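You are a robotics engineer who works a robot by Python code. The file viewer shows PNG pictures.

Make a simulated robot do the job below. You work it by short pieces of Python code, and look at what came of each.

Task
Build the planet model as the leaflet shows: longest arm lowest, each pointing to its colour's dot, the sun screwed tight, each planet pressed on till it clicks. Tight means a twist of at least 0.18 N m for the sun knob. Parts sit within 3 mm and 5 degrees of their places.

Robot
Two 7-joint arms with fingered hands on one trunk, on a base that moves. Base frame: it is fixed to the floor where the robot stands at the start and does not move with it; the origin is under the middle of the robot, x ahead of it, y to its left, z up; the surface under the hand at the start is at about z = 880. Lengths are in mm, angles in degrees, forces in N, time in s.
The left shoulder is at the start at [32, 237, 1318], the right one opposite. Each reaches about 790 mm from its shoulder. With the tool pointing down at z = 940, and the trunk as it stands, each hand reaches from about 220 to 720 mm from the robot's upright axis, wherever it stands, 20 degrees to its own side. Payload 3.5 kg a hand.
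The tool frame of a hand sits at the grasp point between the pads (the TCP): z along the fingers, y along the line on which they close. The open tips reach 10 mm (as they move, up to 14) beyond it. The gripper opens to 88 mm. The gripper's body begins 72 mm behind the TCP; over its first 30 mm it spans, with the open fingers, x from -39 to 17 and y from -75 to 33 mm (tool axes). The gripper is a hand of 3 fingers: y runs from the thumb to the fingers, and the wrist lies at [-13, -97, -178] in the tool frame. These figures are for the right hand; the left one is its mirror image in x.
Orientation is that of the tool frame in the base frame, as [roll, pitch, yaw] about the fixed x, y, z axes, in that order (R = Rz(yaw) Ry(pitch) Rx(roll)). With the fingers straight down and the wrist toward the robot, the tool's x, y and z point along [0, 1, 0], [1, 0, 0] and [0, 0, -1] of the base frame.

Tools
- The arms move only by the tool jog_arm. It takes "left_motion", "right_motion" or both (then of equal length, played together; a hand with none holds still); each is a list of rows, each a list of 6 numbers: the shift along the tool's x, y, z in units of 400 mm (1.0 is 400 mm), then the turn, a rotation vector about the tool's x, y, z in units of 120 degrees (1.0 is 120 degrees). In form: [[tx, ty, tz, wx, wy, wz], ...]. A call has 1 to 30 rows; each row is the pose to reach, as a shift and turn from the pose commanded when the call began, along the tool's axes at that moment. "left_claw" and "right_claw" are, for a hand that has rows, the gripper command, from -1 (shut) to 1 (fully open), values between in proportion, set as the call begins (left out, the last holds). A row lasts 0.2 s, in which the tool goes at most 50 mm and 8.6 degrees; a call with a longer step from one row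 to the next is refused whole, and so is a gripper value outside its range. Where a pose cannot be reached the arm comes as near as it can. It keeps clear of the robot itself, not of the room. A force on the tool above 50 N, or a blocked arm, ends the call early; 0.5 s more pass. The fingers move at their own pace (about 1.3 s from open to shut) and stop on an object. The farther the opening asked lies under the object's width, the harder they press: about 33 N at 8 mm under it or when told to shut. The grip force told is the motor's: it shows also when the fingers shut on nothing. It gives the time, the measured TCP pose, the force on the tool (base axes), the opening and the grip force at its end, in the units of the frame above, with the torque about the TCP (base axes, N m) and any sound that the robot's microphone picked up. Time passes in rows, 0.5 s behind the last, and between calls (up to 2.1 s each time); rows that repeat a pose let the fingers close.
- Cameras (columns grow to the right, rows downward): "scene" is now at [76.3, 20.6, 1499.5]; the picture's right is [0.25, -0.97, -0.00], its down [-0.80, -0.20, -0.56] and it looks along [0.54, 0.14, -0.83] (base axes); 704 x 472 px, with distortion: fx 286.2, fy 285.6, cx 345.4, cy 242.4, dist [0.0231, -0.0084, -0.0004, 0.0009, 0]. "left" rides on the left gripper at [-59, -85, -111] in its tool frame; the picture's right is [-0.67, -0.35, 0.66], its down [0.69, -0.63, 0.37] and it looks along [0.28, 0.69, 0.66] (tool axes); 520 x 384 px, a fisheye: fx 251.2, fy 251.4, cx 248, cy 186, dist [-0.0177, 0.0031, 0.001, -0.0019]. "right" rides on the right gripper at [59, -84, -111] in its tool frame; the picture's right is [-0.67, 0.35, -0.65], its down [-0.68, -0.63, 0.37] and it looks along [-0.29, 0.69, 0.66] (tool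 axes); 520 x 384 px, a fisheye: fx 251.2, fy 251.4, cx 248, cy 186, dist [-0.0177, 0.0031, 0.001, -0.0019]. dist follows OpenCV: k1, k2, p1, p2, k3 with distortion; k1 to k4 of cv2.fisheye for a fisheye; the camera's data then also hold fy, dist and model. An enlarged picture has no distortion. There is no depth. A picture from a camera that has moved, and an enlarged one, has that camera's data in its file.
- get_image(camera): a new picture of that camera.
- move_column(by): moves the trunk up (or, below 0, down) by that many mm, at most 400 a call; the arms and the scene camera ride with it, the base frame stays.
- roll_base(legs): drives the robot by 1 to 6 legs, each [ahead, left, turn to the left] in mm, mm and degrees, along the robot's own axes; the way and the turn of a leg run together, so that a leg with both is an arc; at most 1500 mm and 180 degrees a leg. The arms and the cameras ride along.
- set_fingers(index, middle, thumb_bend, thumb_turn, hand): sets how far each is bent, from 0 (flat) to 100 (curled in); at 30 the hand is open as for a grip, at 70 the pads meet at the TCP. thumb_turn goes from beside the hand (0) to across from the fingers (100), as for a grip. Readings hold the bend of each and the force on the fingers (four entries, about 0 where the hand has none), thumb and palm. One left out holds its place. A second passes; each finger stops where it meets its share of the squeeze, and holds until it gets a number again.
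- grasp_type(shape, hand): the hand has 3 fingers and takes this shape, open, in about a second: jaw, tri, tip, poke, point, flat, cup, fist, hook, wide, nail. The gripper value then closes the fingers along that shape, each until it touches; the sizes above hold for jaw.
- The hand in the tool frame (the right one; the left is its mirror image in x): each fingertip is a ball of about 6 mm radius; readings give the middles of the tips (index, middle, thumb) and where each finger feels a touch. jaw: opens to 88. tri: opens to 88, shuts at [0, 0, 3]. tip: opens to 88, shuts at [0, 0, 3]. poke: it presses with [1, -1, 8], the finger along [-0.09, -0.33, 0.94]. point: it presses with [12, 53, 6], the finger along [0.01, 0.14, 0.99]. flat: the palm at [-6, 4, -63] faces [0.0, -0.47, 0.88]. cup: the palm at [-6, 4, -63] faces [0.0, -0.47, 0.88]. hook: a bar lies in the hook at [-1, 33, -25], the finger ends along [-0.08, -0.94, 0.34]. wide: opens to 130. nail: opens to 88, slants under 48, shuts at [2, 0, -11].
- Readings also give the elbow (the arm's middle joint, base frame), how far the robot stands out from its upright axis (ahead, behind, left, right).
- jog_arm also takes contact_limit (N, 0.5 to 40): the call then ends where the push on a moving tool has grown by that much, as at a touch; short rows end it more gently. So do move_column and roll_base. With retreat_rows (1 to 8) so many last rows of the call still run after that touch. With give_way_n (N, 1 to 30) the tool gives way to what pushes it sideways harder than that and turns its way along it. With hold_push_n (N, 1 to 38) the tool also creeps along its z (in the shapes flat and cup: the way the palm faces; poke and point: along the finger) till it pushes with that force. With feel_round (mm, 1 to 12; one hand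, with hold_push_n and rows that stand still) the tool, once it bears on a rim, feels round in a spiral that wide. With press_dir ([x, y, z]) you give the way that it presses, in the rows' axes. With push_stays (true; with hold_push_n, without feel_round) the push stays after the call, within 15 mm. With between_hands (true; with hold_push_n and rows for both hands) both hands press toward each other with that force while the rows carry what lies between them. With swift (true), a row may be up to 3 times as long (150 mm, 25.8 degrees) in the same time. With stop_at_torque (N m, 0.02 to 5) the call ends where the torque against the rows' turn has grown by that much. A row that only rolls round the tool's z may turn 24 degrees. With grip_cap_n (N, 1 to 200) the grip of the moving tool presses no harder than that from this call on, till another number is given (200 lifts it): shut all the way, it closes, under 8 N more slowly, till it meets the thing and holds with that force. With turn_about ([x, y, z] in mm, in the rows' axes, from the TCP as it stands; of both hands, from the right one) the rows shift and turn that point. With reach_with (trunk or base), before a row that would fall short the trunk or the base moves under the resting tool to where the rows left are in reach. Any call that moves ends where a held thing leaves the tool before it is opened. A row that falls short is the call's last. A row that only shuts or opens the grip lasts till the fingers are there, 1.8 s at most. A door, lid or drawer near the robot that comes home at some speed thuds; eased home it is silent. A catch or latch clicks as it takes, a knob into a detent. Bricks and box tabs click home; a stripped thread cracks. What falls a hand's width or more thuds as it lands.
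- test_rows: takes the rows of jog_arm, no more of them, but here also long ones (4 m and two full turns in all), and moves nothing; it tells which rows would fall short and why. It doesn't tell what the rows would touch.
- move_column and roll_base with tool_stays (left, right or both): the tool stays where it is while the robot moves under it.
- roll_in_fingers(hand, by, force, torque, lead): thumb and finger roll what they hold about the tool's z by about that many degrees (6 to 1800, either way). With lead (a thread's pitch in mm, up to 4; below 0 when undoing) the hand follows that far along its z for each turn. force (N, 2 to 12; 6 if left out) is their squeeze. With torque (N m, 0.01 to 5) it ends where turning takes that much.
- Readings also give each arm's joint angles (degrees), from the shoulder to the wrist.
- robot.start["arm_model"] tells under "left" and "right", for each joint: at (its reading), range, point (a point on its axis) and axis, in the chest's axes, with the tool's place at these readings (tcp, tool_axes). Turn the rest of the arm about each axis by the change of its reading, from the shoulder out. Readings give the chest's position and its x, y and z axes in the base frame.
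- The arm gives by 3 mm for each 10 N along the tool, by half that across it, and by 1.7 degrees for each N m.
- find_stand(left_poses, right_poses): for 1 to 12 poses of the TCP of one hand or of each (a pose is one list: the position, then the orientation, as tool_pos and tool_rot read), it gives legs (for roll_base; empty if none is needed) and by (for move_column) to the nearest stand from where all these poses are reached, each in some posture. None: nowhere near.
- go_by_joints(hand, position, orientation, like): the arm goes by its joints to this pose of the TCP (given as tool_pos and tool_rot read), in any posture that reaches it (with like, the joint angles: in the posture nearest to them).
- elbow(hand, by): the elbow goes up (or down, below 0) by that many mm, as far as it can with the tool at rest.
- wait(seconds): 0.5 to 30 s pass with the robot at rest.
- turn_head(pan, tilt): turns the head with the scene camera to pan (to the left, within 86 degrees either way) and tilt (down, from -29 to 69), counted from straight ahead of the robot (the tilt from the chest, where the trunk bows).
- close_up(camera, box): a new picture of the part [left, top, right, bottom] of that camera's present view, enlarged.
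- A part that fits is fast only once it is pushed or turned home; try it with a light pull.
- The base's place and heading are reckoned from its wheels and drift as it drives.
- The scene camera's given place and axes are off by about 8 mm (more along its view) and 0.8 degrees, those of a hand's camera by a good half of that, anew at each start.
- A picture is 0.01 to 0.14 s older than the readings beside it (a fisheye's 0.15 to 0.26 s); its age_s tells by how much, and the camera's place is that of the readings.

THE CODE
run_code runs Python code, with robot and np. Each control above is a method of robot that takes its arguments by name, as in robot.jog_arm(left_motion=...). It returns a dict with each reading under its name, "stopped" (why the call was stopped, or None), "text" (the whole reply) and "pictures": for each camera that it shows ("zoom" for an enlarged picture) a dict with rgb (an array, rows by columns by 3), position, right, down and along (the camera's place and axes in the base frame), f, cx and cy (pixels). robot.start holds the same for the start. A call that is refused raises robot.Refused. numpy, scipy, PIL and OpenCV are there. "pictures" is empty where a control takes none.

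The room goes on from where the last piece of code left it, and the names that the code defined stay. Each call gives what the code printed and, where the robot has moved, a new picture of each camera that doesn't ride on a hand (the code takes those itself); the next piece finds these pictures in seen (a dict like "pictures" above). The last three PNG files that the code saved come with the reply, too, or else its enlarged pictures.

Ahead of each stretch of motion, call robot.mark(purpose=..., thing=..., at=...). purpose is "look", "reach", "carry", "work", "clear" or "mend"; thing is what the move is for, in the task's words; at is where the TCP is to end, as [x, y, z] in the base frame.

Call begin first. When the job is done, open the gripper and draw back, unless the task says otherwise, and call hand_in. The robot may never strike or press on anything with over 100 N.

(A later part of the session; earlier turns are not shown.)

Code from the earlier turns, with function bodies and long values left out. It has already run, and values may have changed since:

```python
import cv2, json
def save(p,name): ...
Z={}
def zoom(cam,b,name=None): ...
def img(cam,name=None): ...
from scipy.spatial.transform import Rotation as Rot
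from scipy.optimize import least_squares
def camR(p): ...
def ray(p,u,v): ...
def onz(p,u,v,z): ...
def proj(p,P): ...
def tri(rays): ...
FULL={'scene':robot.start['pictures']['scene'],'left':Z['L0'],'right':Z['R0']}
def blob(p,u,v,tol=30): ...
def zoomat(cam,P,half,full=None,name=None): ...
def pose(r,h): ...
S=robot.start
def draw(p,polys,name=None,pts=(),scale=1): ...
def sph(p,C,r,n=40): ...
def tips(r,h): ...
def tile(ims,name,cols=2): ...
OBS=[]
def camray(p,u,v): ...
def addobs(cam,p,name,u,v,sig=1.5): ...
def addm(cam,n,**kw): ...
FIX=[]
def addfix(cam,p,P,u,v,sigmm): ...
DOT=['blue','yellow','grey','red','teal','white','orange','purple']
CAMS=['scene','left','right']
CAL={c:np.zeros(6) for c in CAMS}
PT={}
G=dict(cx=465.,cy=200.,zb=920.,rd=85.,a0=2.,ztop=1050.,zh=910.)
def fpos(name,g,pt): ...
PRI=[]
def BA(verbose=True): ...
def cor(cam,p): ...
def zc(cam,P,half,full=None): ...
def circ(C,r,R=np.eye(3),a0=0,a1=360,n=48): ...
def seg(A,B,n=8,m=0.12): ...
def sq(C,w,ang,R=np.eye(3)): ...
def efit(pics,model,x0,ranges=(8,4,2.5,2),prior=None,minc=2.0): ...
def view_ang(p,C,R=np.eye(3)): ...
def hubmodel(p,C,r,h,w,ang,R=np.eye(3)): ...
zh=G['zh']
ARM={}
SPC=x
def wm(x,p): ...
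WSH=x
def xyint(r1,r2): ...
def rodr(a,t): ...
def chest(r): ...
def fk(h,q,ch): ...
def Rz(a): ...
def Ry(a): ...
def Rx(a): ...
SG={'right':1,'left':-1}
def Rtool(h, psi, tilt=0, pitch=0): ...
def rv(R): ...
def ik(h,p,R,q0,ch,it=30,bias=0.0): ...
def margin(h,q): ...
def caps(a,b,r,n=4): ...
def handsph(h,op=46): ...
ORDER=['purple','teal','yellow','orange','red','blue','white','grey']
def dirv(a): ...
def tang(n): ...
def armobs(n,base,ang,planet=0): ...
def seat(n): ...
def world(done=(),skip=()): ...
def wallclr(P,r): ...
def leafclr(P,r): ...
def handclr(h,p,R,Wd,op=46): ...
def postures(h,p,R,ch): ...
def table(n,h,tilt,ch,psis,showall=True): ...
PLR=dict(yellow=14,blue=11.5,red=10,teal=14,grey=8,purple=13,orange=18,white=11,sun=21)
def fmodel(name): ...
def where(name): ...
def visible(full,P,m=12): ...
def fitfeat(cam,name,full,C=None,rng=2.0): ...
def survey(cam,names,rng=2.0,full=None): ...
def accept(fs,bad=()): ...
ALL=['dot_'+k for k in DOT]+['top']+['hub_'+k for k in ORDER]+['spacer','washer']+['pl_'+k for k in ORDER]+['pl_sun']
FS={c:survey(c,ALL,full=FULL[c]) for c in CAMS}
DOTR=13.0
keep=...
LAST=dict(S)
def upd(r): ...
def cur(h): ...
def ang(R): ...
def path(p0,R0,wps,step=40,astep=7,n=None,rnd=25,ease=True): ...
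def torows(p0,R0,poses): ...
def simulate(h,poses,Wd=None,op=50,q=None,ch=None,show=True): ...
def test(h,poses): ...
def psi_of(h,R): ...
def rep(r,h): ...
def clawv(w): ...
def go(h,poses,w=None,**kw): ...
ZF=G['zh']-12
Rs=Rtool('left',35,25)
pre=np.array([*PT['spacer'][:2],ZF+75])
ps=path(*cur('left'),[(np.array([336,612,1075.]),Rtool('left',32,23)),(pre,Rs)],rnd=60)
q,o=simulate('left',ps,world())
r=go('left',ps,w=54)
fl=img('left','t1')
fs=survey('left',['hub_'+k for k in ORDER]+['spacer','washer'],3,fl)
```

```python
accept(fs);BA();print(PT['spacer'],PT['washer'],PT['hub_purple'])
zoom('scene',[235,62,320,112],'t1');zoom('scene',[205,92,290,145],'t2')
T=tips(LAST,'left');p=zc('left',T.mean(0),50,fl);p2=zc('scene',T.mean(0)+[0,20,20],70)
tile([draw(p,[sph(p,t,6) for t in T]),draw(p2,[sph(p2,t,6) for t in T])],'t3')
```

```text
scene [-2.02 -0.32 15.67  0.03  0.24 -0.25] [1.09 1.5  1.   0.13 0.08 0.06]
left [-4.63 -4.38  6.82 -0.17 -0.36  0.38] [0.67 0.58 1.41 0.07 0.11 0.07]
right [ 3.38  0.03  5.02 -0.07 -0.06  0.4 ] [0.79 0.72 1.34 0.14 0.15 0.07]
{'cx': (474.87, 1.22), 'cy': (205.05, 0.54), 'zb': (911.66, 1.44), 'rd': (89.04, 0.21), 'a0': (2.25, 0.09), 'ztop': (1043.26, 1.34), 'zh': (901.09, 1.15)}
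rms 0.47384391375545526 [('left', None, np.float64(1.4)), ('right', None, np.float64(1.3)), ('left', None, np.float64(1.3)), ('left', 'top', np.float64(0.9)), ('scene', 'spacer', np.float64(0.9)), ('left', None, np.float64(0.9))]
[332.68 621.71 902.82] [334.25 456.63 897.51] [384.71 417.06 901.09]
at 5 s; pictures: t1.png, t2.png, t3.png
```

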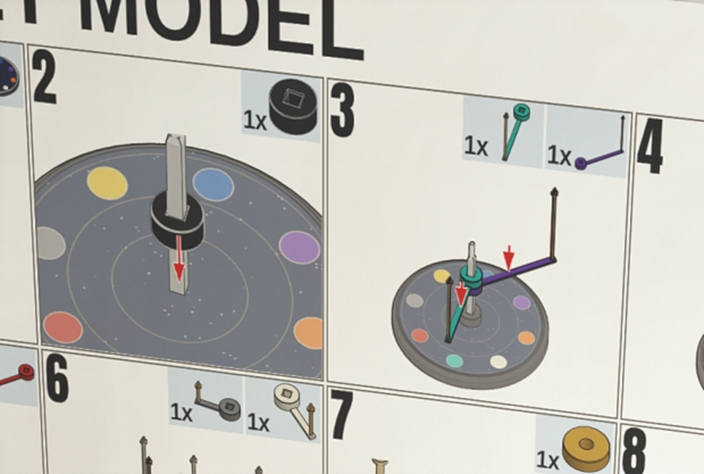

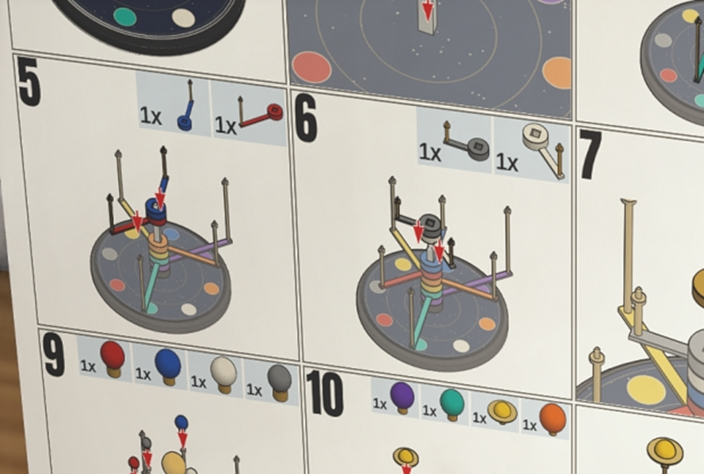

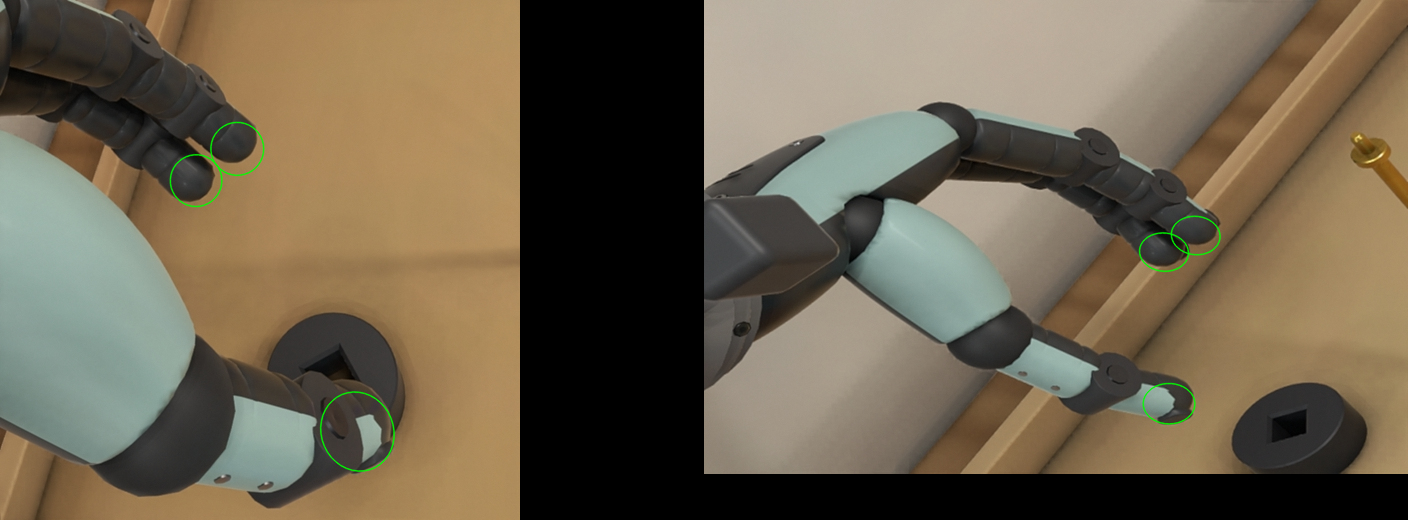

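```python
ZF=G['zh']-12
def upright(R):
    """horizontal frame of a (tilted) tool: x', y', up"""
    y=R[:,1].copy();y[2]=0;y/=np.linalg.norm(y);z=np.array([0,0,1.]);return np.stack([np.cross(z,y),y,z],1)
U=upright(Rs)
tgt=np.array([*PT['spacer'][:2],ZF+12.8])-U@[0.6,-0.6,0]
ps=path(*cur('left'),[(tgt,Rs)],step=15,ease=False)
r=go('left',ps,contact_limit=3);print(tgt,tips(r,'left'),r['left_finger forces'])
fl=img('left');T=tips(LAST,'left');p=zc('left',T.mean(0),45,fl);p2=zc('scene',T.mean(0),50)
tile([draw(p,[sph(p,t,6) for t in T]+[circ(PT['spacer'],17)]),draw(p2,[sph(p2,t,6) for t in T]+[circ(PT['spacer'],17)])],'t3')
```

```text
t=7.6 left [334.4 619.2 901.8] psi/tilt/pitch [34.86 25.1  -0.09] F [1.0, 0.2, 1.2] T [0.03, -0.03, 0.0] w 54.2 g 0.1 stop: None
   q [-15.3, 54.1, 14.0, 73.2, 93.9, -44.0, 13.9] elbow [-27.2, 488.5, 1140.2] wall 175
[333.52 621.56 901.89] [[363.14 633.05 900.37]
 [357.46 643.63 895.66]
 [306.79 599.35 899.11]] [0.0, 0.9, 0.0, 0.1, 0.1, 0.0]
at 8 s; pictures: scene, t3.png
```

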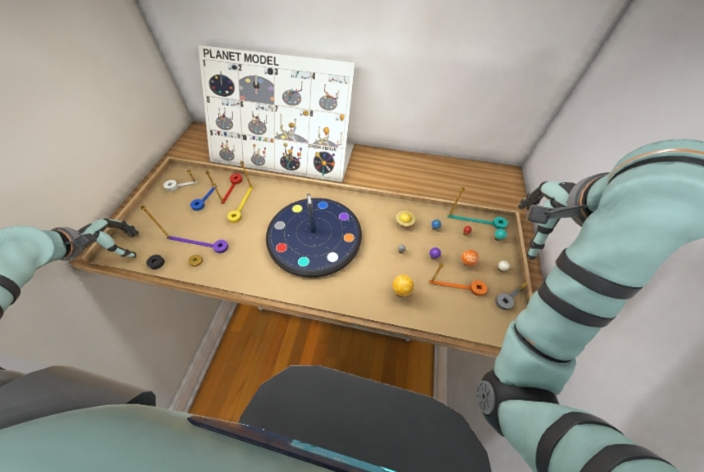

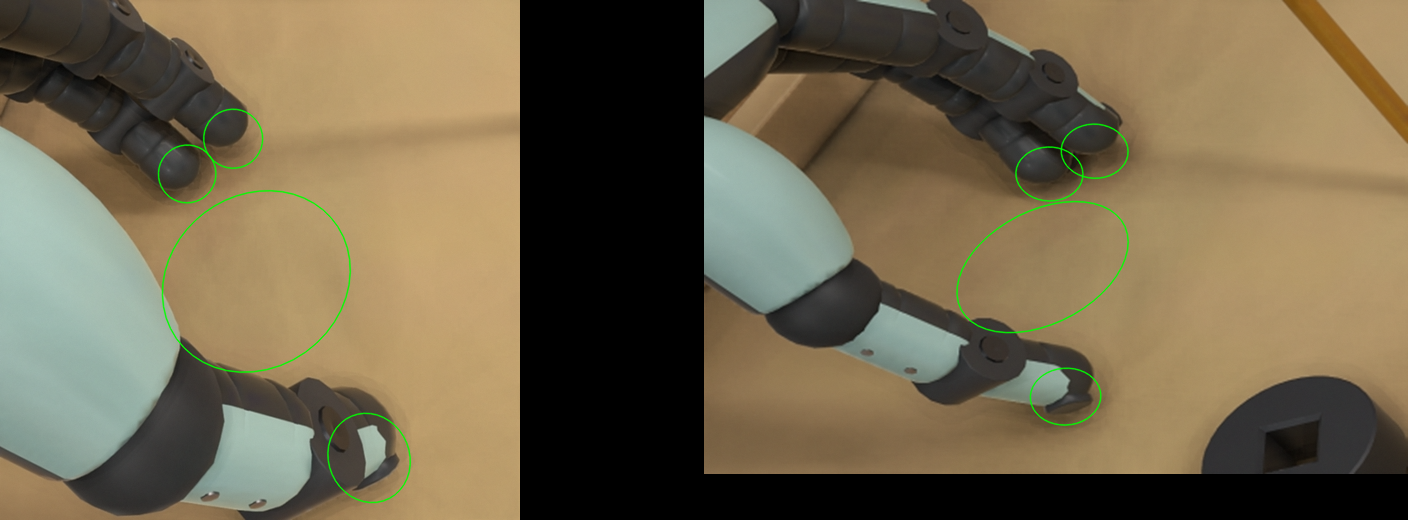

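```python
print(r['text'][-900:])
fsn=img('scene');sc=cor('scene',fsn)
C=onz(sc,155,260,ZF+14);print(C)
p=zc('scene',C,40,fsn);p2=zc('left',C,30,fl)
x,e=efit([p,p2],lambda x,p:hubmodel(p,x[:3],17,x[3],x[4],x[5])[:2],[*C,14,11,30],ranges=(30,20,12,8,4,2));print(x,e)
best=None
for a in range(0,90,15):
    y,e=efit([p,p2],lambda y,p:sq(x[:3],y[0],y[1]),[11.5,a],ranges=(8,4,2));print(a,y,e)
tile([draw(q,hubmodel(q,x[:3],17,x[3],x[4],x[5])[:2]) for q in (p,p2)],'t1');save(fl,'t2.png')
fs=survey('scene',[n for n in ALL if n!='spacer'],2,fsn)
```

```text
angles: [-15.3, 54.1, 14.0, 73.2, 93.9, -44.0, 13.9]
left_elbow: [-27.2, 488.5, 1140.2]
right_tool_pos: [425.6, -190.6, 1119.3]
right_tool_rot: [-179.8, 0.1, 90.1]
right_force: [0.7, -0.6, 0.0]
right_torque: [0.01, -0.02, 0.0]
right_gripper_width: 88.0
right_finger_force: 0.0
right_shape: jaw
right_bend: [30.0, 30.0, 30.0, 97.0]
right_finger forces: [0.0, 0.0, 0.0, 0.1, 0.0, 0.1]
right_fingertips: [[5.8, 49.3, 2.3], [-9.0, 49.6, 3.3], [-0.2, -50.2, 1.4]]
right_joint angles: [28.6, -8.2, 6.2, 128.7, 58.1, -159.0, 64.4]
right_elbow: [177.6, -186.3, 1051.4]
left joints allow a turn about the tool's z of: [50.0, -130.0]
trunk travel left (down, up): [-383.0, 72.0]
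robot x, y, heading: [-0.4, -3.9, -0.2]
stands out: [490.0, 230.0, 692.0, 306.0]
chest position: [-23.5, 1.9, 1306.7]
chest axes: [[0.9999, 0.0, -0.0162], [0.0, 1.0, -0.0016], [0.0162, 0.0016, 0.9999]]
head pan, tilt: [14.2, 54.9]
[308.12 541.47 903.09]
[306.9  543.86 901.88  13.37  11.    30.  ] 0.24233893147627575
0 [11.66 11.03] 0.33704544421683036
15 [11.26 30.42] 0.5175970814704886
30 [11.16 30.64] 0.37053753171354026
45 [11.31 31.07] 0.5123739340135229
60 [11.76 45.27] 0.46917698573218064
75 [11.77 81.41] 0.5199470203079568
scene dot_blue d=-0.1,-0.0 r=12.98 e=0.04; scene dot_yellow d=-0.1,-0.1 r=13.02 e=0.01; scene dot_grey d=-0.1,-0.0 r=12.95 e=0.04; scene dot_red d=0.0,0.1 r=13.02 e=0.00; scene dot_teal d=0.1,0.1 r=12.98 e=0.03; scene dot_white d=0.1,0.1 r=13.02 e=0.03; scene dot_orange d=0.0,0.1 r=12.94 e=0.04; scene dot_purple d=-0.1,0.1 r=13.02 e=0.00; scene top d=0.3,1.0 r=3.96 e=0.04; scene hub_purple d=-0.0,-0.0 r=17.02 e=0.01; scene hub_teal d=-0.1,-0.1 r=16.94 e=0.04; scene hub_yellow d=-0.0,0.1 r=17.03 e=0.01; scene hub_orange d=-0.0,0.1 r=16.94 e=0.01; scene hub_red d=-0.0,0.2 r=17.05 e=0.04; scene hub_blue d=-0.1,0.1 r=17.05 e=0.01; scene hub_white d=-0.1,0.4 r=17.08 e=0.04; scene hub_grey d=0.0,0.1 r=16.94 e=0.03; scene washer d=0.1,0.0 r=15.05 e=0.03; scene pl_purple d=0.1,-0.1 r=13.36 e=0.04; scene pl_teal d=-0.1,-0.1 r=13.42 e=0.03; scene pl_yellow d=-1.4,1.5 r=14.23 e=0.05; scene pl_orange d=0.1,-0.0 r=18.88 e=0.03; scene pl_red d=0.0,-0.1 r=9.79 e=0.03; scene pl_blue d=0.0,-0.1 r=11.82 e=0.04; scene pl_white d=-0.0,-0.0 r=11.44 e=0.03; scene pl_grey d=0.2,0.0 r=8.88 e=0.04; scene pl_sun d=0.1,0.2 r=22.85 e=0.04;
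at 8 s; pictures: t1.png, t2.png
```

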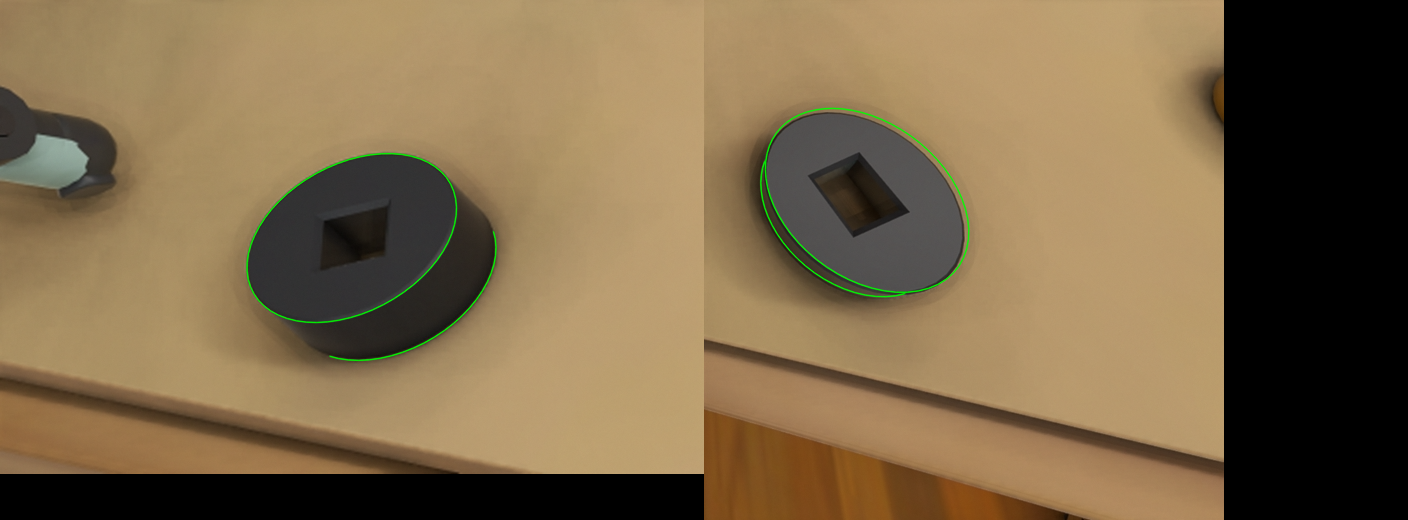

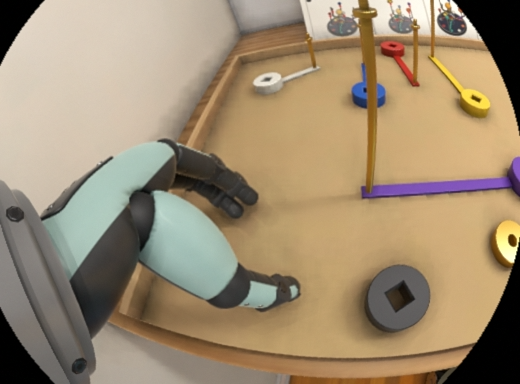

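```python
for o in OBS:
    if o['name']=='spacer': o['name']='old_spacer'
PT['old_spacer']=PT['spacer'].copy();PT['spacer']=np.array([306.9,543.9,902.5])
for f in FIX: f['sig']*=2.5
f1=survey('scene',['spacer'],2,fsn);f2=survey('left',['hub_'+k for k in ORDER]+['spacer','washer'],2,fl)
tile([f['im'] for f in f1+f2],'t1',8)
accept(f1);accept(f2);accept(fs,['top','pl_yellow']);BA();ZF=G['zh']-12;print(PT['spacer'],PT['old_spacer'])
p=cor('scene',p['raw']);p2=cor('left',p2['raw'])
def plane(p,a,b):
    o,d1=ray(p,*a);_,d2=ray(p,*b);n=np.cross(d1,d2);return n/np.linalg.norm(n),o
for z in (895,900,905,910): print(z,onz(p,0,380,z),onz(p,450,472,z),'|',onz(p2,0,343,z),onz(p2,519,468,z),'|',onz(p2,0,350,z),onz(p2,519,476,z))
```

```text
scene spacer d=0.2,0.5 r=17.08 e=0.01; 
left hub_yellow d=-2.5,2.8 r=16.91 e=0.07; left hub_red d=-0.5,2.6 r=17.50 e=0.06; left hub_blue d=-1.9,2.4 r=16.95 e=0.03; left hub_white d=-0.9,2.3 r=17.10 e=0.04; left spacer d=-0.4,0.7 r=16.46 e=0.04; 
scene [-0.88 -0.34 15.54  0.25  0.25 -0.3 ] [1.16 1.49 1.96 0.12 0.08 0.09]
left [-6.13 -6.39  8.63 -0.05 -0.56  0.31] [1.12 1.01 2.21 0.07 0.11 0.1 ]
right [4.   0.02 7.8  0.15 0.27 0.49] [1.18 1.08 2.06 0.15 0.15 0.1 ]
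{'cx': (480.15, 1.77), 'cy': (205.76, 0.9), 'zb': (909.03, 1.9), 'rd': (89.83, 0.23), 'a0': (2.3, 0.11), 'ztop': (1041.01, 1.84), 'zh': (898.87, 1.74)}
rms 1.4161610474195574 [('left', 'hub_blue', np.float64(8.1)), ('left', 'hub_white', np.float64(6.3)), ('left', 'hub_blue', np.float64(5.4)), ('left', 'hub_red', np.float64(5.1)), ('left', 'hub_yellow', np.float64(4.3)), ('left', 'hub_yellow', np.float64(3.6))]
[309.73 545.97 899.65] [336.48 625.33 899.86]
895 [272.04 591.07 895.  ] [275.77 505.95 895.  ] | [277.25 576.66 895.  ] [280.25 505.51 895.  ] | [276.14 576.69 895.  ] [279.32 505.92 895.  ]
900 [270.44 586.28 900.  ] [274.14 501.88 900.  ] | [277.3 576.6 900. ] [280.19 508.14 900.  ] | [276.23 576.62 900.  ] [279.29 508.54 900.  ]
905 [268.85 581.49 905.  ] [272.51 497.81 905.  ] | [277.35 576.53 905.  ] [280.13 510.77 905.  ] | [276.33 576.56 905.  ] [279.26 511.15 905.  ]
910 [267.25 576.7  910.  ] [270.88 493.74 910.  ] | [277.4  576.47 910.  ] [280.06 513.4  910.  ] | [276.42 576.49 910.  ] [279.23 513.77 910.  ]
at 8 s; pictures: t1.png
```

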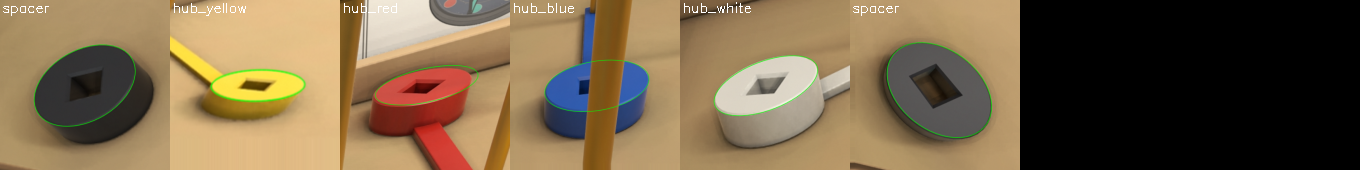

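```python
rr=robot.get_image(camera='left');print(rr.keys());print(rr['text'][:700])
fl2=rr['pictures']['left']
print(fl['position'],fl2['position'],ang(camR(fl).T@camR(fl2)),fl['age_s'],fl2['age_s'])
f3=survey('left',['hub_'+k for k in ORDER]+['spacer','washer'],2,fl2)
for a,b in zip(f2,f3):
    print(a['name'],a['p']['raw']['position'],b['p']['raw']['position'],np.degrees(camray(a['p']['raw'],*a['uv'])-camray(b['p']['raw'],*b['uv'])))
print({(tuple(o['o']),o['cam']) for o in OBS})
```

```text
dict_keys(['stopped', 'text', 'taken', 'pictures'])
taken
[ 269.9  566.1 1027.3] [ 269.9  566.1 1027.3] 0.0 0.174 0.174
left hub_yellow d=-1.5,1.7 r=17.01 e=0.08; left hub_red d=-1.4,1.1 r=17.34 e=0.06; left hub_blue d=-0.8,1.2 r=17.20 e=0.03; left hub_white d=-0.2,0.6 r=17.37 e=0.07; left spacer d=-0.0,0.0 r=16.87 e=0.04; 
hub_yellow [ 269.9  566.1 1027.3] [ 269.9  566.1 1027.3] [-0.   -0.01 -0.  ]
hub_red [ 269.9  566.1 1027.3] [ 269.9  566.1 1027.3] [ 0.15 -0.05 -0.15]
hub_blue [ 269.9  566.1 1027.3] [ 269.9  566.1 1027.3] [-0.01 -0.01 -0.  ]
hub_white [ 269.9  566.1 1027.3] [ 269.9  566.1 1027.3] [-0.01 -0.    0.  ]
spacer [ 269.9  566.1 1027.3] [ 269.9  566.1 1027.3] [ 0.01  0.   -0.01]
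{((np.float64(400.4), np.float64(173.6), np.float64(1318.7)), 'left'), ((np.float64(340.9), np.float64(-129.9), np.float64(1228.4)), 'right'), ((np.float64(267.1), np.float64(565.5), np.float64(1090.5)), 'left'), ((np.float64(74.7), np.float64(21.7), np.float64(1498.6)), 'scene'), ((np.float64(269.9), np.float64(566.1), np.float64(1027.3)), 'left'), ((np.float64(76.3), np.float64(20.6), np.float64(1499.5)), 'scene')}
at 8 s; pictures: 183_zoom.png, 184_zoom.png, 185_zoom.png
```

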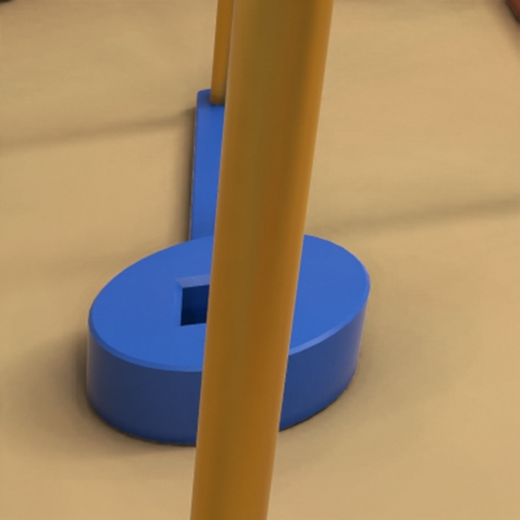

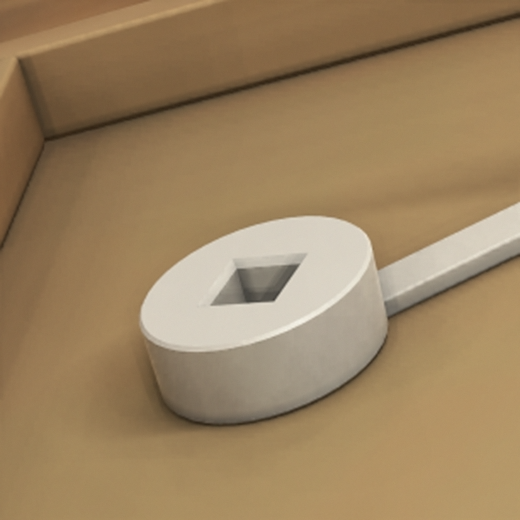

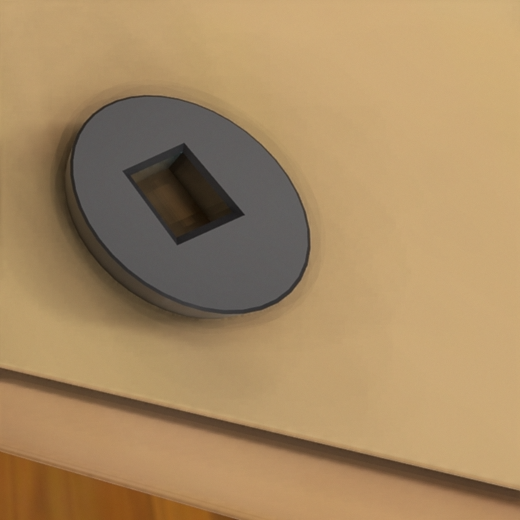

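```python
NUI={}
def key(o): return (o['cam'],tuple(np.round(o['o'],1)))
def BA(verbose=True):
    names=sorted({o['name'] for o in OBS if not(o['name'].startswith('dot_') or o['name']=='top')})
    for n in names:
        if n not in PT:
            rs=[(o['o'],o['R']@o['d']) for o in OBS if o['name']==n]
            PT[n]=tri(rs)[0] if len(rs)>1 else rs[0][0]+rs[0][1]*(910-rs[0][0][2])/rs[0][1][2]
    A=OBS+FIX;keys=sorted({key(o) for o in A});gk=list(G)
    alln=names+['dot_'+k for k in DOT]+['top']
    ci=np.array([CAMS.index(o['cam']) for o in A]);ki=np.array([keys.index(key(o)) for o in A]);ni=np.array([alln.index(o['name']) for o in OBS])
    O=np.array([o['o'] for o in A]);RR=np.array([o['R'] for o in A]);D=np.array([o['d'] for o in A]);SI=np.array([o['sig'] for o in A]);PF=np.array([o['P'] for o in FIX]).reshape(-1,3)
    x0=np.concatenate([CAL[c] for c in CAMS]+[[G[k] for k in gk]]+[PT[n] for n in names]+[NUI.get(k,np.zeros(6)) for k in keys])
    b=18+len(gk);b2=b+3*len(names)
    sc_=np.array([[5,5,9,.5,.5,.5],[3,3,5,.3,.3,.3],[3,3,5,.3,.3,.3]])
    sn=np.array([[.25,.25,.25,.04,.04,.04] if k[0]=='scene' else [.6,.6,.6,.15,.15,.15] for k in keys])
    def res(x):
        cal=x[:18].reshape(3,6);g=dict(zip(gk,x[18:b]));pt=dict(zip(names,x[b:b2].reshape(-1,3)));nu=x[b2:].reshape(-1,6)
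        P=np.vstack([np.array([fpos(n,g,pt) for n in alln])[ni],PF]);e=cal[ci]+nu[ki]
        c=Rot.from_rotvec(-np.radians(e[:,3:])).apply(np.einsum('nji,nj->ni',RR,P-O)-e[:,:3]);c/=np.linalg.norm(c,axis=1)[:,None]
        return np.concatenate([((c-D)/SI[:,None]).ravel(),(cal/sc_).ravel(),(nu/sn).ravel(),(x[b:b2]-x0[b:b2])*1e-2,[(g[k]-v)/s for k,v,s in PRI]])
    r=least_squares(res,x0,loss='soft_l1',f_scale=2,max_nfev=30);x=r.x
    CAL.update(dict(zip(CAMS,x[:18].reshape(3,6).copy())));G.update(dict(zip(gk,x[18:b])));pt=dict(zip(names,x[b:b2].reshape(-1,3)));NUI.update(dict(zip(keys,x[b2:].reshape(-1,6).copy())))
    for n in names: PT[n]=fpos(n,G,pt).copy()
    sd_=np.sqrt(np.diag(np.linalg.inv(r.jac.T@r.jac)))
    if verbose:
        for i,c in enumerate(CAMS): print(c,CAL[c],sd_[6*i:6*i+6])
        print({k:(round(float(G[k]),2),round(float(sd_[18+i]),2)) for i,k in enumerate(gk)})
        e=np.linalg.norm(res(x)[:3*len(A)].reshape(-1,3),axis=1)
        print('rms %.2f'%np.sqrt((e**2).mean()),[(A[i]['cam'],A[i].get('name'),round(float(e[i]),1)) for i in np.argsort(-e)[:5]])
def cor(cam,p):
    if 'raw' in p: p=p['raw']
    q=dict(p);R=camR(p);c=CAL[cam]+NUI.get((cam,tuple(np.round(p['position'],1))),0)
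    q['position']=np.array(p['position'],float)+R@c[:3]
    R2=R@Rot.from_rotvec(np.radians(c[3:])).as_matrix()
    q['right'],q['down'],q['along']=R2.T
    q['raw']=p;q['cam']=cam
    return q
OBS[:]=[o for o in OBS if not(o['name']=='hub_red' and o['cam']=='left' and o['o'][2]<1050)]
PRI[:]=[('zh',889.7+11.8,1.0)]
BA()
for k in NUI: print(k,NUI[k])
ZF=G['zh']-12;print(PT['spacer'],PT['old_spacer'])
```

```text
scene [-2.51  0.47 14.15  0.03  0.32 -0.35] [1.42 1.52 1.65 0.12 0.1  0.11]
left [-4.27 -3.34  5.04 -0.1  -0.23  0.17] [1.31 1.11 1.4  0.13 0.16 0.13]
right [3.58 0.96 3.61 0.01 0.06 0.25] [1.3  1.22 1.55 0.18 0.18 0.17]
{'cx': (473.71, 1.38), 'cy': (204.34, 0.97), 'zb': (911.91, 1.09), 'rd': (89.13, 0.25), 'a0': (2.35, 0.13), 'ztop': (1043.66, 1.13), 'zh': (901.18, 0.93)}
rms 0.27 [('left', None, 1.0), ('right', None, 0.8), ('left', 'hub_blue', 0.7), ('right', 'tip_teal', 0.7), ('left', None, 0.7)]
('left', (np.float64(267.1), np.float64(565.5), np.float64(1090.5))) [ 0.09  0.3   1.06 -0.11 -0.03  0.12]
('left', (np.float64(269.9), np.float64(566.1), np.float64(1027.3))) [ 0.01 -0.28 -1.34  0.13  0.1  -0.11]
('left', (np.float64(400.4), np.float64(173.6), np.float64(1318.7))) [-0.25 -0.13  0.17 -0.04 -0.13  0.04]
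('right', (np.float64(340.9), np.float64(-129.9), np.float64(1228.4))) [0.12 0.04 0.05 0.   0.01 0.06]
('scene', (np.float64(74.7), np.float64(21.7), np.float64(1498.6))) [-0.01 -0.01  0.01  0.    0.    0.  ]
('scene', (np.float64(76.3), np.float64(20.6), np.float64(1499.5))) [ 0.01  0.01 -0.   -0.    0.   -0.  ]
[304.92 541.77 902.99] [331.1  620.45 902.85]
at 8 s; pictures: none, as the robot has not moved
```

```python
def dwell(ps,n=1): return list(ps)+[ps[-1]]*n
Rs=Rtool('left',63,25);U=upright(Rs)
tgt=np.array([*PT['spacer'][:2],902.6])-U@[0.6,-0.6,0]
p0,R0=cur('left')
ps=path(p0,R0,[(p0+[0,0,32],Rtool('left',38,25)),(tgt+[0,0,34],Rs),(tgt,Rs)],step=22,astep=6,rnd=16)
q,o=simulate('left',ps,world());print(o[:,3].round());print(np.array([x[0] for x in ps]));test('left',ps)
top=np.array([G['cx'],G['cy'],G['ztop']])
ps2=path(tgt,Rs,[(tgt+[0,0,160],Rs),(top+[0,0,30],Rtool('left',35,25)),(top+[0,0,-122],Rtool('left',35,25))]);simulate('left',ps2,world(),q=q);
```

```text
sim left 10 rows err 0.2 margin 34 elbowwall 164 clr 41 q [-26.  38.  16. 106.  36. -57.  86.] elbow [ -93.  429. 1093.]
[58. 61. 64. 54. 45. 41. 41. 43. 43. 43.]
[[334.4  619.2  911.28]
 [334.36 619.1  924.79]
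 [331.86 612.37 933.84]
 [326.   596.6  934.62]
 [319.75 579.77 935.23]
 [313.49 562.94 935.84]
 [307.72 547.38 935.94]
 [305.74 542.06 925.68]
 [305.73 542.03 912.08]
 [305.73 542.03 902.6 ]]
test: every row is in reach
left fingertips at the last pose, as now bent (base frame): [[325.0, 570.0, 901.0], [314.0, 577.0, 895.0], [291.0, 513.0, 899.0]]
sim left 23 rows err 0.0 margin 11 elbowwall 168 clr 43 q [ 17.  37. -36. 106.  28. -79. 116.] elbow [ 125.  404. 1076.]
at 8 s; pictures: scene
```

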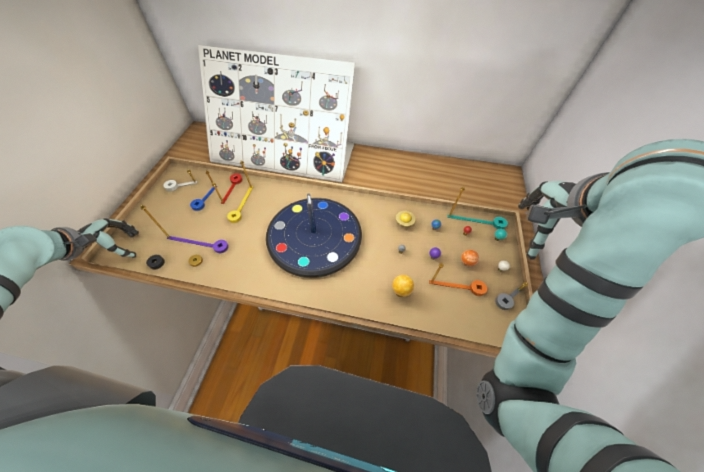

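```python
robot.mark(purpose='reach',thing='black spacer',at=[float(x) for x in tgt.round()])
ps=path(p0,R0,[(p0+[0,0,32],Rtool('left',38,25)),(tgt+[0,0,34],Rs),(tgt+[0,0,22],Rs)],step=22,astep=6,rnd=12)
r=go('left',dwell(ps),w=50)
fl=img('left');f1=survey('scene',['spacer'],2);f2=survey('left',['hub_purple','hub_yellow','hub_red','hub_white','spacer','washer'],2,fl)
tile([f['im'] for f in f1+f2],'t1',8);save(fl,'t2.png');print(tgt,f1[0]['C'],[f['C'] for f in f2])
```

```text
t=9.5 left [306.4 543.4 923.4] psi/tilt/pitch [63.11 25.1   0.45] F [0.3, -0.6, -0.1] T [0.02, -0.03, 0.02] w 49.9 g 0.1 stop: None
   q [-25.9, 37.1, 19.4, 109.6, 38.3, -61.0, 84.8] elbow [-95.1, 422.5, 1089.5] wall 238
scene spacer d=-0.0,0.0 r=17.06 e=0.02; 
left hub_purple d=-0.4,1.3 r=16.85 e=0.06; left hub_yellow d=-0.3,1.5 r=17.02 e=0.03; left hub_red d=-0.2,1.5 r=17.13 e=0.04; left hub_white d=-0.3,1.4 r=17.14 e=0.04; left spacer d=-0.5,1.0 r=16.92 e=0.02; left washer d=-0.6,0.9 r=14.47 e=0.03; 
[305.73 542.03 902.6 ] [304.9  541.76 902.97] [array([382.28, 416.62, 900.33]), array([477.17, 427.3 , 899.94]), array([609.11, 487.65, 899.84]), array([536.41, 653.55, 899.92]), array([303.94, 541.35, 902.58]), array([331.83, 456.1 , 897.15])]
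at 10 s; pictures: scene, t1.png, t2.png
```

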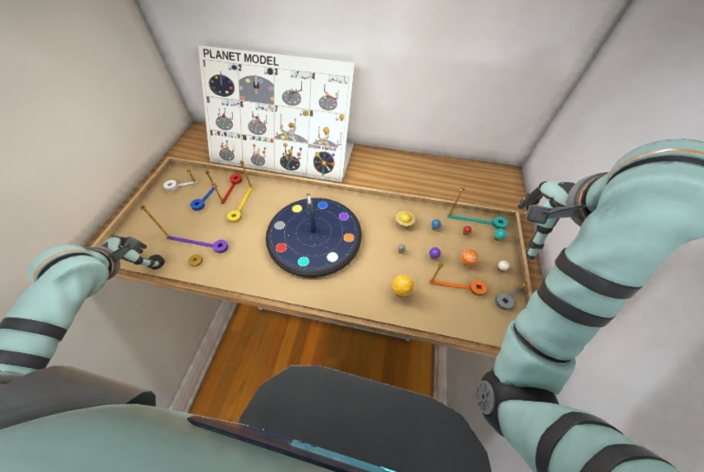

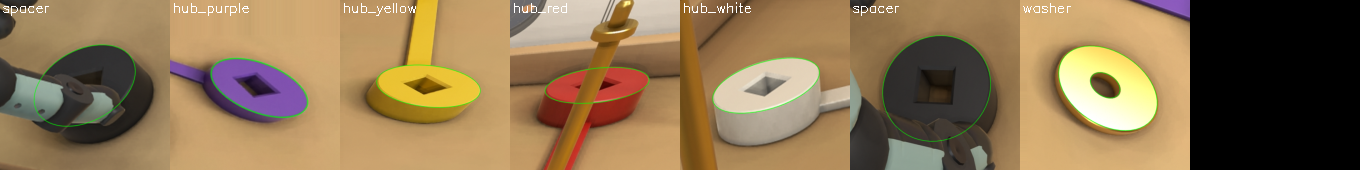

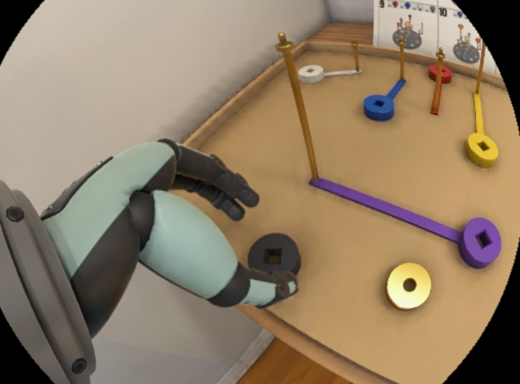

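```python
accept(f2,['washer']);BA();ZF=G['zh']-12;print(PT['spacer'])
tgt=np.array([*PT['spacer'][:2],902.4])-U@[0.6,-0.6,0]
r=go('left',dwell(path(*cur('left'),[(tgt,Rs)],step=8)),contact_limit=3);print(tgt,tips(r,'left'),r['left_finger forces'],r['left_fingertips'])
fl=img('left');T=tips(LAST,'left');p=zc('left',T.mean(0),45,fl);p2=zc('scene',T.mean(0),50)
tile([draw(q,[sph(q,t,6) for t in T]+[circ(PT['spacer'],17)]) for q in (p,p2)],'t3')
```

```text
scene [-2.31  0.88 13.84  0.04  0.33 -0.35] [1.34 1.46 1.47 0.12 0.1  0.11]
left [-3.95 -3.51  4.41 -0.1  -0.25  0.17] [1.07 0.88 1.16 0.11 0.15 0.12]
right [ 3.79  1.32  3.41 -0.    0.07  0.24] [1.3  1.19 1.43 0.18 0.18 0.16]
{'cx': (473.43, 1.08), 'cy': (203.94, 0.8), 'zb': (911.97, 1.05), 'rd': (89.14, 0.23), 'a0': (2.34, 0.13), 'ztop': (1043.71, 1.09), 'zh': (901.17, 0.89)}
rms 0.28 [('left', None, 1.0), ('right', None, 0.9), ('left', 'hub_white', 0.7), ('right', 'tip_teal', 0.7), ('scene', None, 0.7)]
[304.58 541.23 902.88]
t=10.9 left [304.6 542.4 903.5] psi/tilt/pitch [62.93 25.1  -0.36] F [-0.3, -0.4, -0.2] T [0.01, 0.01, 0.0] w 49.9 g 0.1 stop: None
   q [-25.3, 36.0, 18.0, 106.5, 36.9, -58.0, 83.2] elbow [-92.3, 419.9, 1088.0] wall 241
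[305.39 541.49 902.4 ] [[324.53 567.58 902.6 ]
 [312.29 573.47 898.12]
 [291.99 514.24 901.01]] [0.0, 0.0, 0.1, 0.1, 0.0, 0.0] [[-5.4, 31.5, 3.3], [8.8, 31.2, 1.6], [-0.3, -30.8, 3.1]]
at 11 s; pictures: scene, t3.png
```

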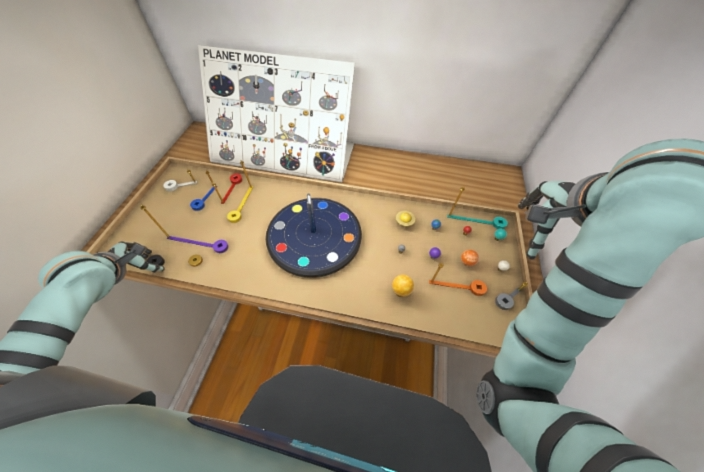

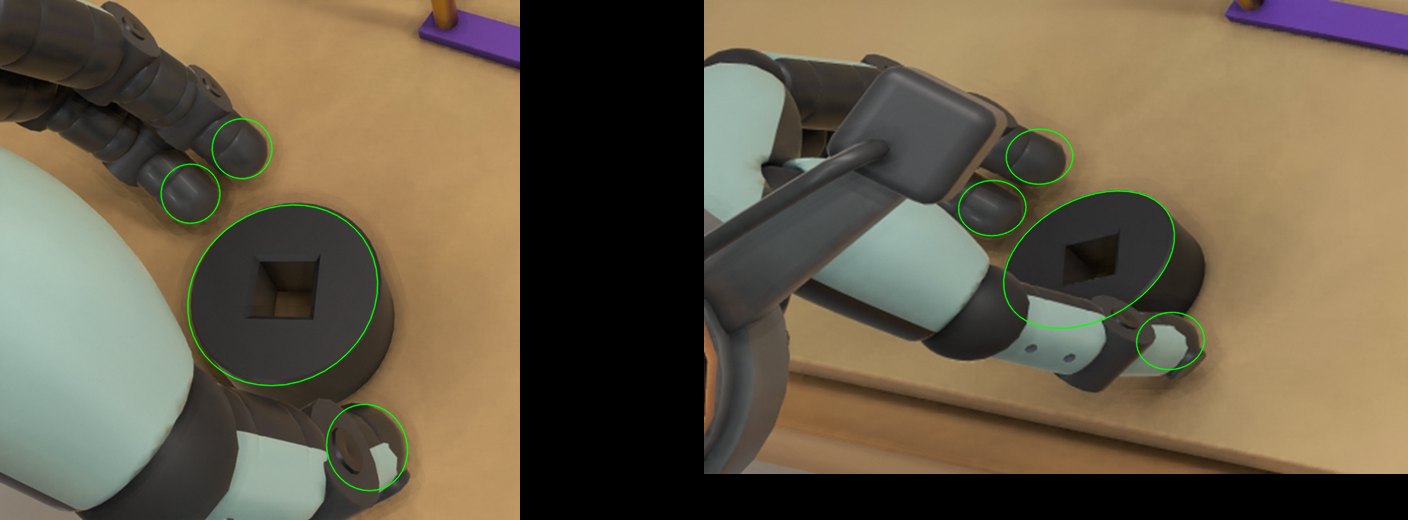

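```python
CMD={'left':(np.array([304.7,542.5,902.0]),Rtool('left',62.95,25.0,-0.3)),'right':cur('right')}
def go(h,poses,w=None,ref='cmd',**kw):
    p0,R0=CMD[h] if ref=='cmd' else cur(h)
    rows=torows(p0,R0,poses);a={h+'_motion':rows}
    if w is not None: a[h+'_claw']=clawv(w)
    r=upd(robot.jog_arm(**a,**kw));rep(r,h)
    pc,Rc=CMD[h];l=np.array(rows[-1])
    CMD[h]=(pc+Rc@l[:3]*400,Rc@Rot.from_rotvec(np.radians(l[3:]*120)).as_matrix())
    if r['stopped'] or any(k in kw for k in ('hold_push_n','give_way_n')): CMD[h]=cur(h)
    p,R=cur(h);print('   meas-cmd',p-CMD[h][0],np.degrees(rv(R@CMD[h][1].T)),'ff',r[h+'_finger forces'])
    return r
def shift(h,d,n=1,dR=np.eye(3)):
    p,R=CMD[h];v=rv(dR)
    return [(p+np.array(d)*t,Rot.from_rotvec(v*t).as_matrix()@R) for t in np.arange(1,n+1)/n]
r=go('left',dwell(shift('left',[0,0,-0.6]),4),w=0,grip_cap_n=14);print(r['left_fingertips'])
fl=img('left');T=tips(LAST,'left');p=zc('left',T.mean(0),35,fl);p2=zc('scene',T.mean(0),40)
tile([draw(q,[sph(q,t,6) for t in T]+[circ(PT['spacer'],17)]) for q in (p,p2)],'t3')
```

```text
t=13.1 left [303.3 543.  903.2] psi/tilt/pitch [62.93 25.1  -0.36] F [-0.1, -0.3, -1.3] T [0.0, 0.0, -0.01] w 27.4 g 13.7 stop: None
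   q [-25.3, 36.0, 18.0, 106.3, 36.9, -57.8, 83.0] elbow [-92.3, 419.9, 1088.0] wall 241
   meas-cmd [-1.4  0.5  1.8] [-0.61  0.2  -0.15] ff [9.0, 3.7, 0.0, 0.0, 12.5, 0.1]
[[-5.2, 19.1, 4.6], [8.8, 17.9, 2.2], [-0.2, -22.0, 2.2]]
at 13 s; pictures: scene, t3.png
```

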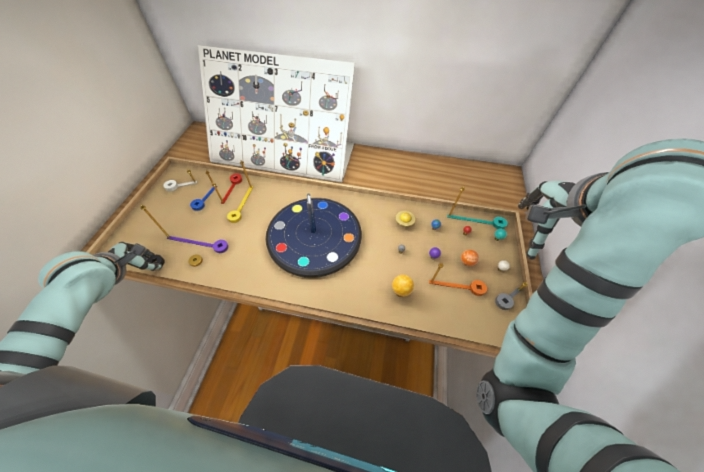

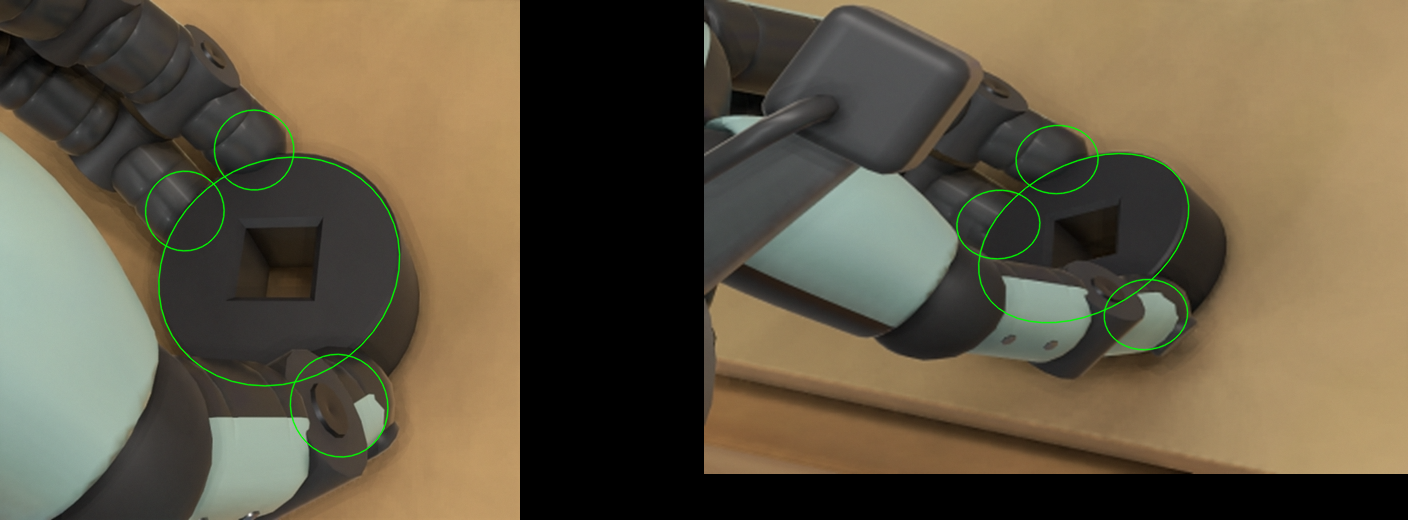

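```python
def intool(h,P,Rw=None):
    p,R=cur(h);return (R.T@(np.array(P)-p)) if Rw is None else (R.T@(np.array(P)-p),R.T@Rw)
def RV(v): return Rot.from_rotvec(np.radians(v)).as_matrix()
def partmodel(x,p,h,r=17,w=12):
    R=RV([x[3],x[4],0])@Rz(x[5]);C=np.array(x[:3]);a=view_ang(p,C,R)
    return [circ(C,r,R,n=72),circ(C-h*R[:,2],r,R,a-70,a+70,28)]+sq(C,w,0,R)
x,e=efit([p,p2],lambda x,p:partmodel(x,p,13.5),[*PT['spacer'],0,0,30.6],ranges=(10,6,4,2),prior=[9,9,9,1,1,20]);print(x,e)
HELD=intool('left',x[:3],Rz(x[5]));print(HELD)
def place_pose(held,C,a):
    R=Rz(a)@held[1].T;return np.array(C)-R@held[0],R
top=np.array([G['cx'],G['cy'],G['ztop']])
ph,Rh=place_pose(HELD,top+[0,0,14+10],G['a0']);print(ph,psi_of('left',Rh))
p0,R0=CMD['left']
ps=path(p0,R0,[(p0+[0,0,120],R0),(ph+[-25,50,12],Rz(4)@Rh),(ph,Rh)],rnd=70)
q,o=simulate('left',ps,world(),op=34);print(np.array([x[0] for x in ps])[:,2].round())
tile([draw(q,partmodel(x,q,13.5)) for q in (p,p2)],'t1')
assert o[:,3].min()>15
robot.mark(purpose='carry',thing='black spacer',at=[float(G['cx']),float(G['cy']),925.])
r=go('left',dwell(ps))
fl=img('left','t2');Z['a']=zc('left',top+[0,0,5],40,fl);Z['b']=zc('scene',top+[0,0,5],45)
tile([Z['a']['rgb'],Z['b']['rgb']],'t3')
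```

```text
[304.69 540.79 904.2   -0.3   -0.13  31.69] 0.2359010615879608
(array([-2.45, -1.34,  0.06]), array([[-0.47,  0.77, -0.42],
       [ 0.85,  0.52, -0.01],
       [ 0.22, -0.37, -0.91]]))
[ 473.3   206.54 1066.71] [33.59 25.1  -0.36]
sim left 17 rows err 0.3 margin 12 elbowwall 198 clr 39 q [  23.   35.  -19.  122.   53. -111.  115.] elbow [ 156.  393. 1086.]
[ 917.  939.  964.  992. 1015. 1028. 1035. 1041. 1048. 1054. 1061. 1067. 1072. 1075. 1073. 1070. 1067.]
t=17.1 left [ 472.3  205.3 1069.5] psi/tilt/pitch [33.38 25.1  -0.91] F [-0.3, -0.7, 0.0] T [0.01, -0.02, 0.02] w 27.9 g 9.8 stop: None
   q [23.0, 34.7, -18.9, 123.0, 54.2, -112.8, 116.0] elbow [159.2, 394.4, 1086.3] wall 277
   meas-cmd [-1.   -1.24  2.79] [-0.3   0.45 -0.21] ff [7.2, 2.3, 0.0, 0.1, 9.6, 0.0]
at 17 s; pictures: scene, t1.png, t2.png, t3.png
```

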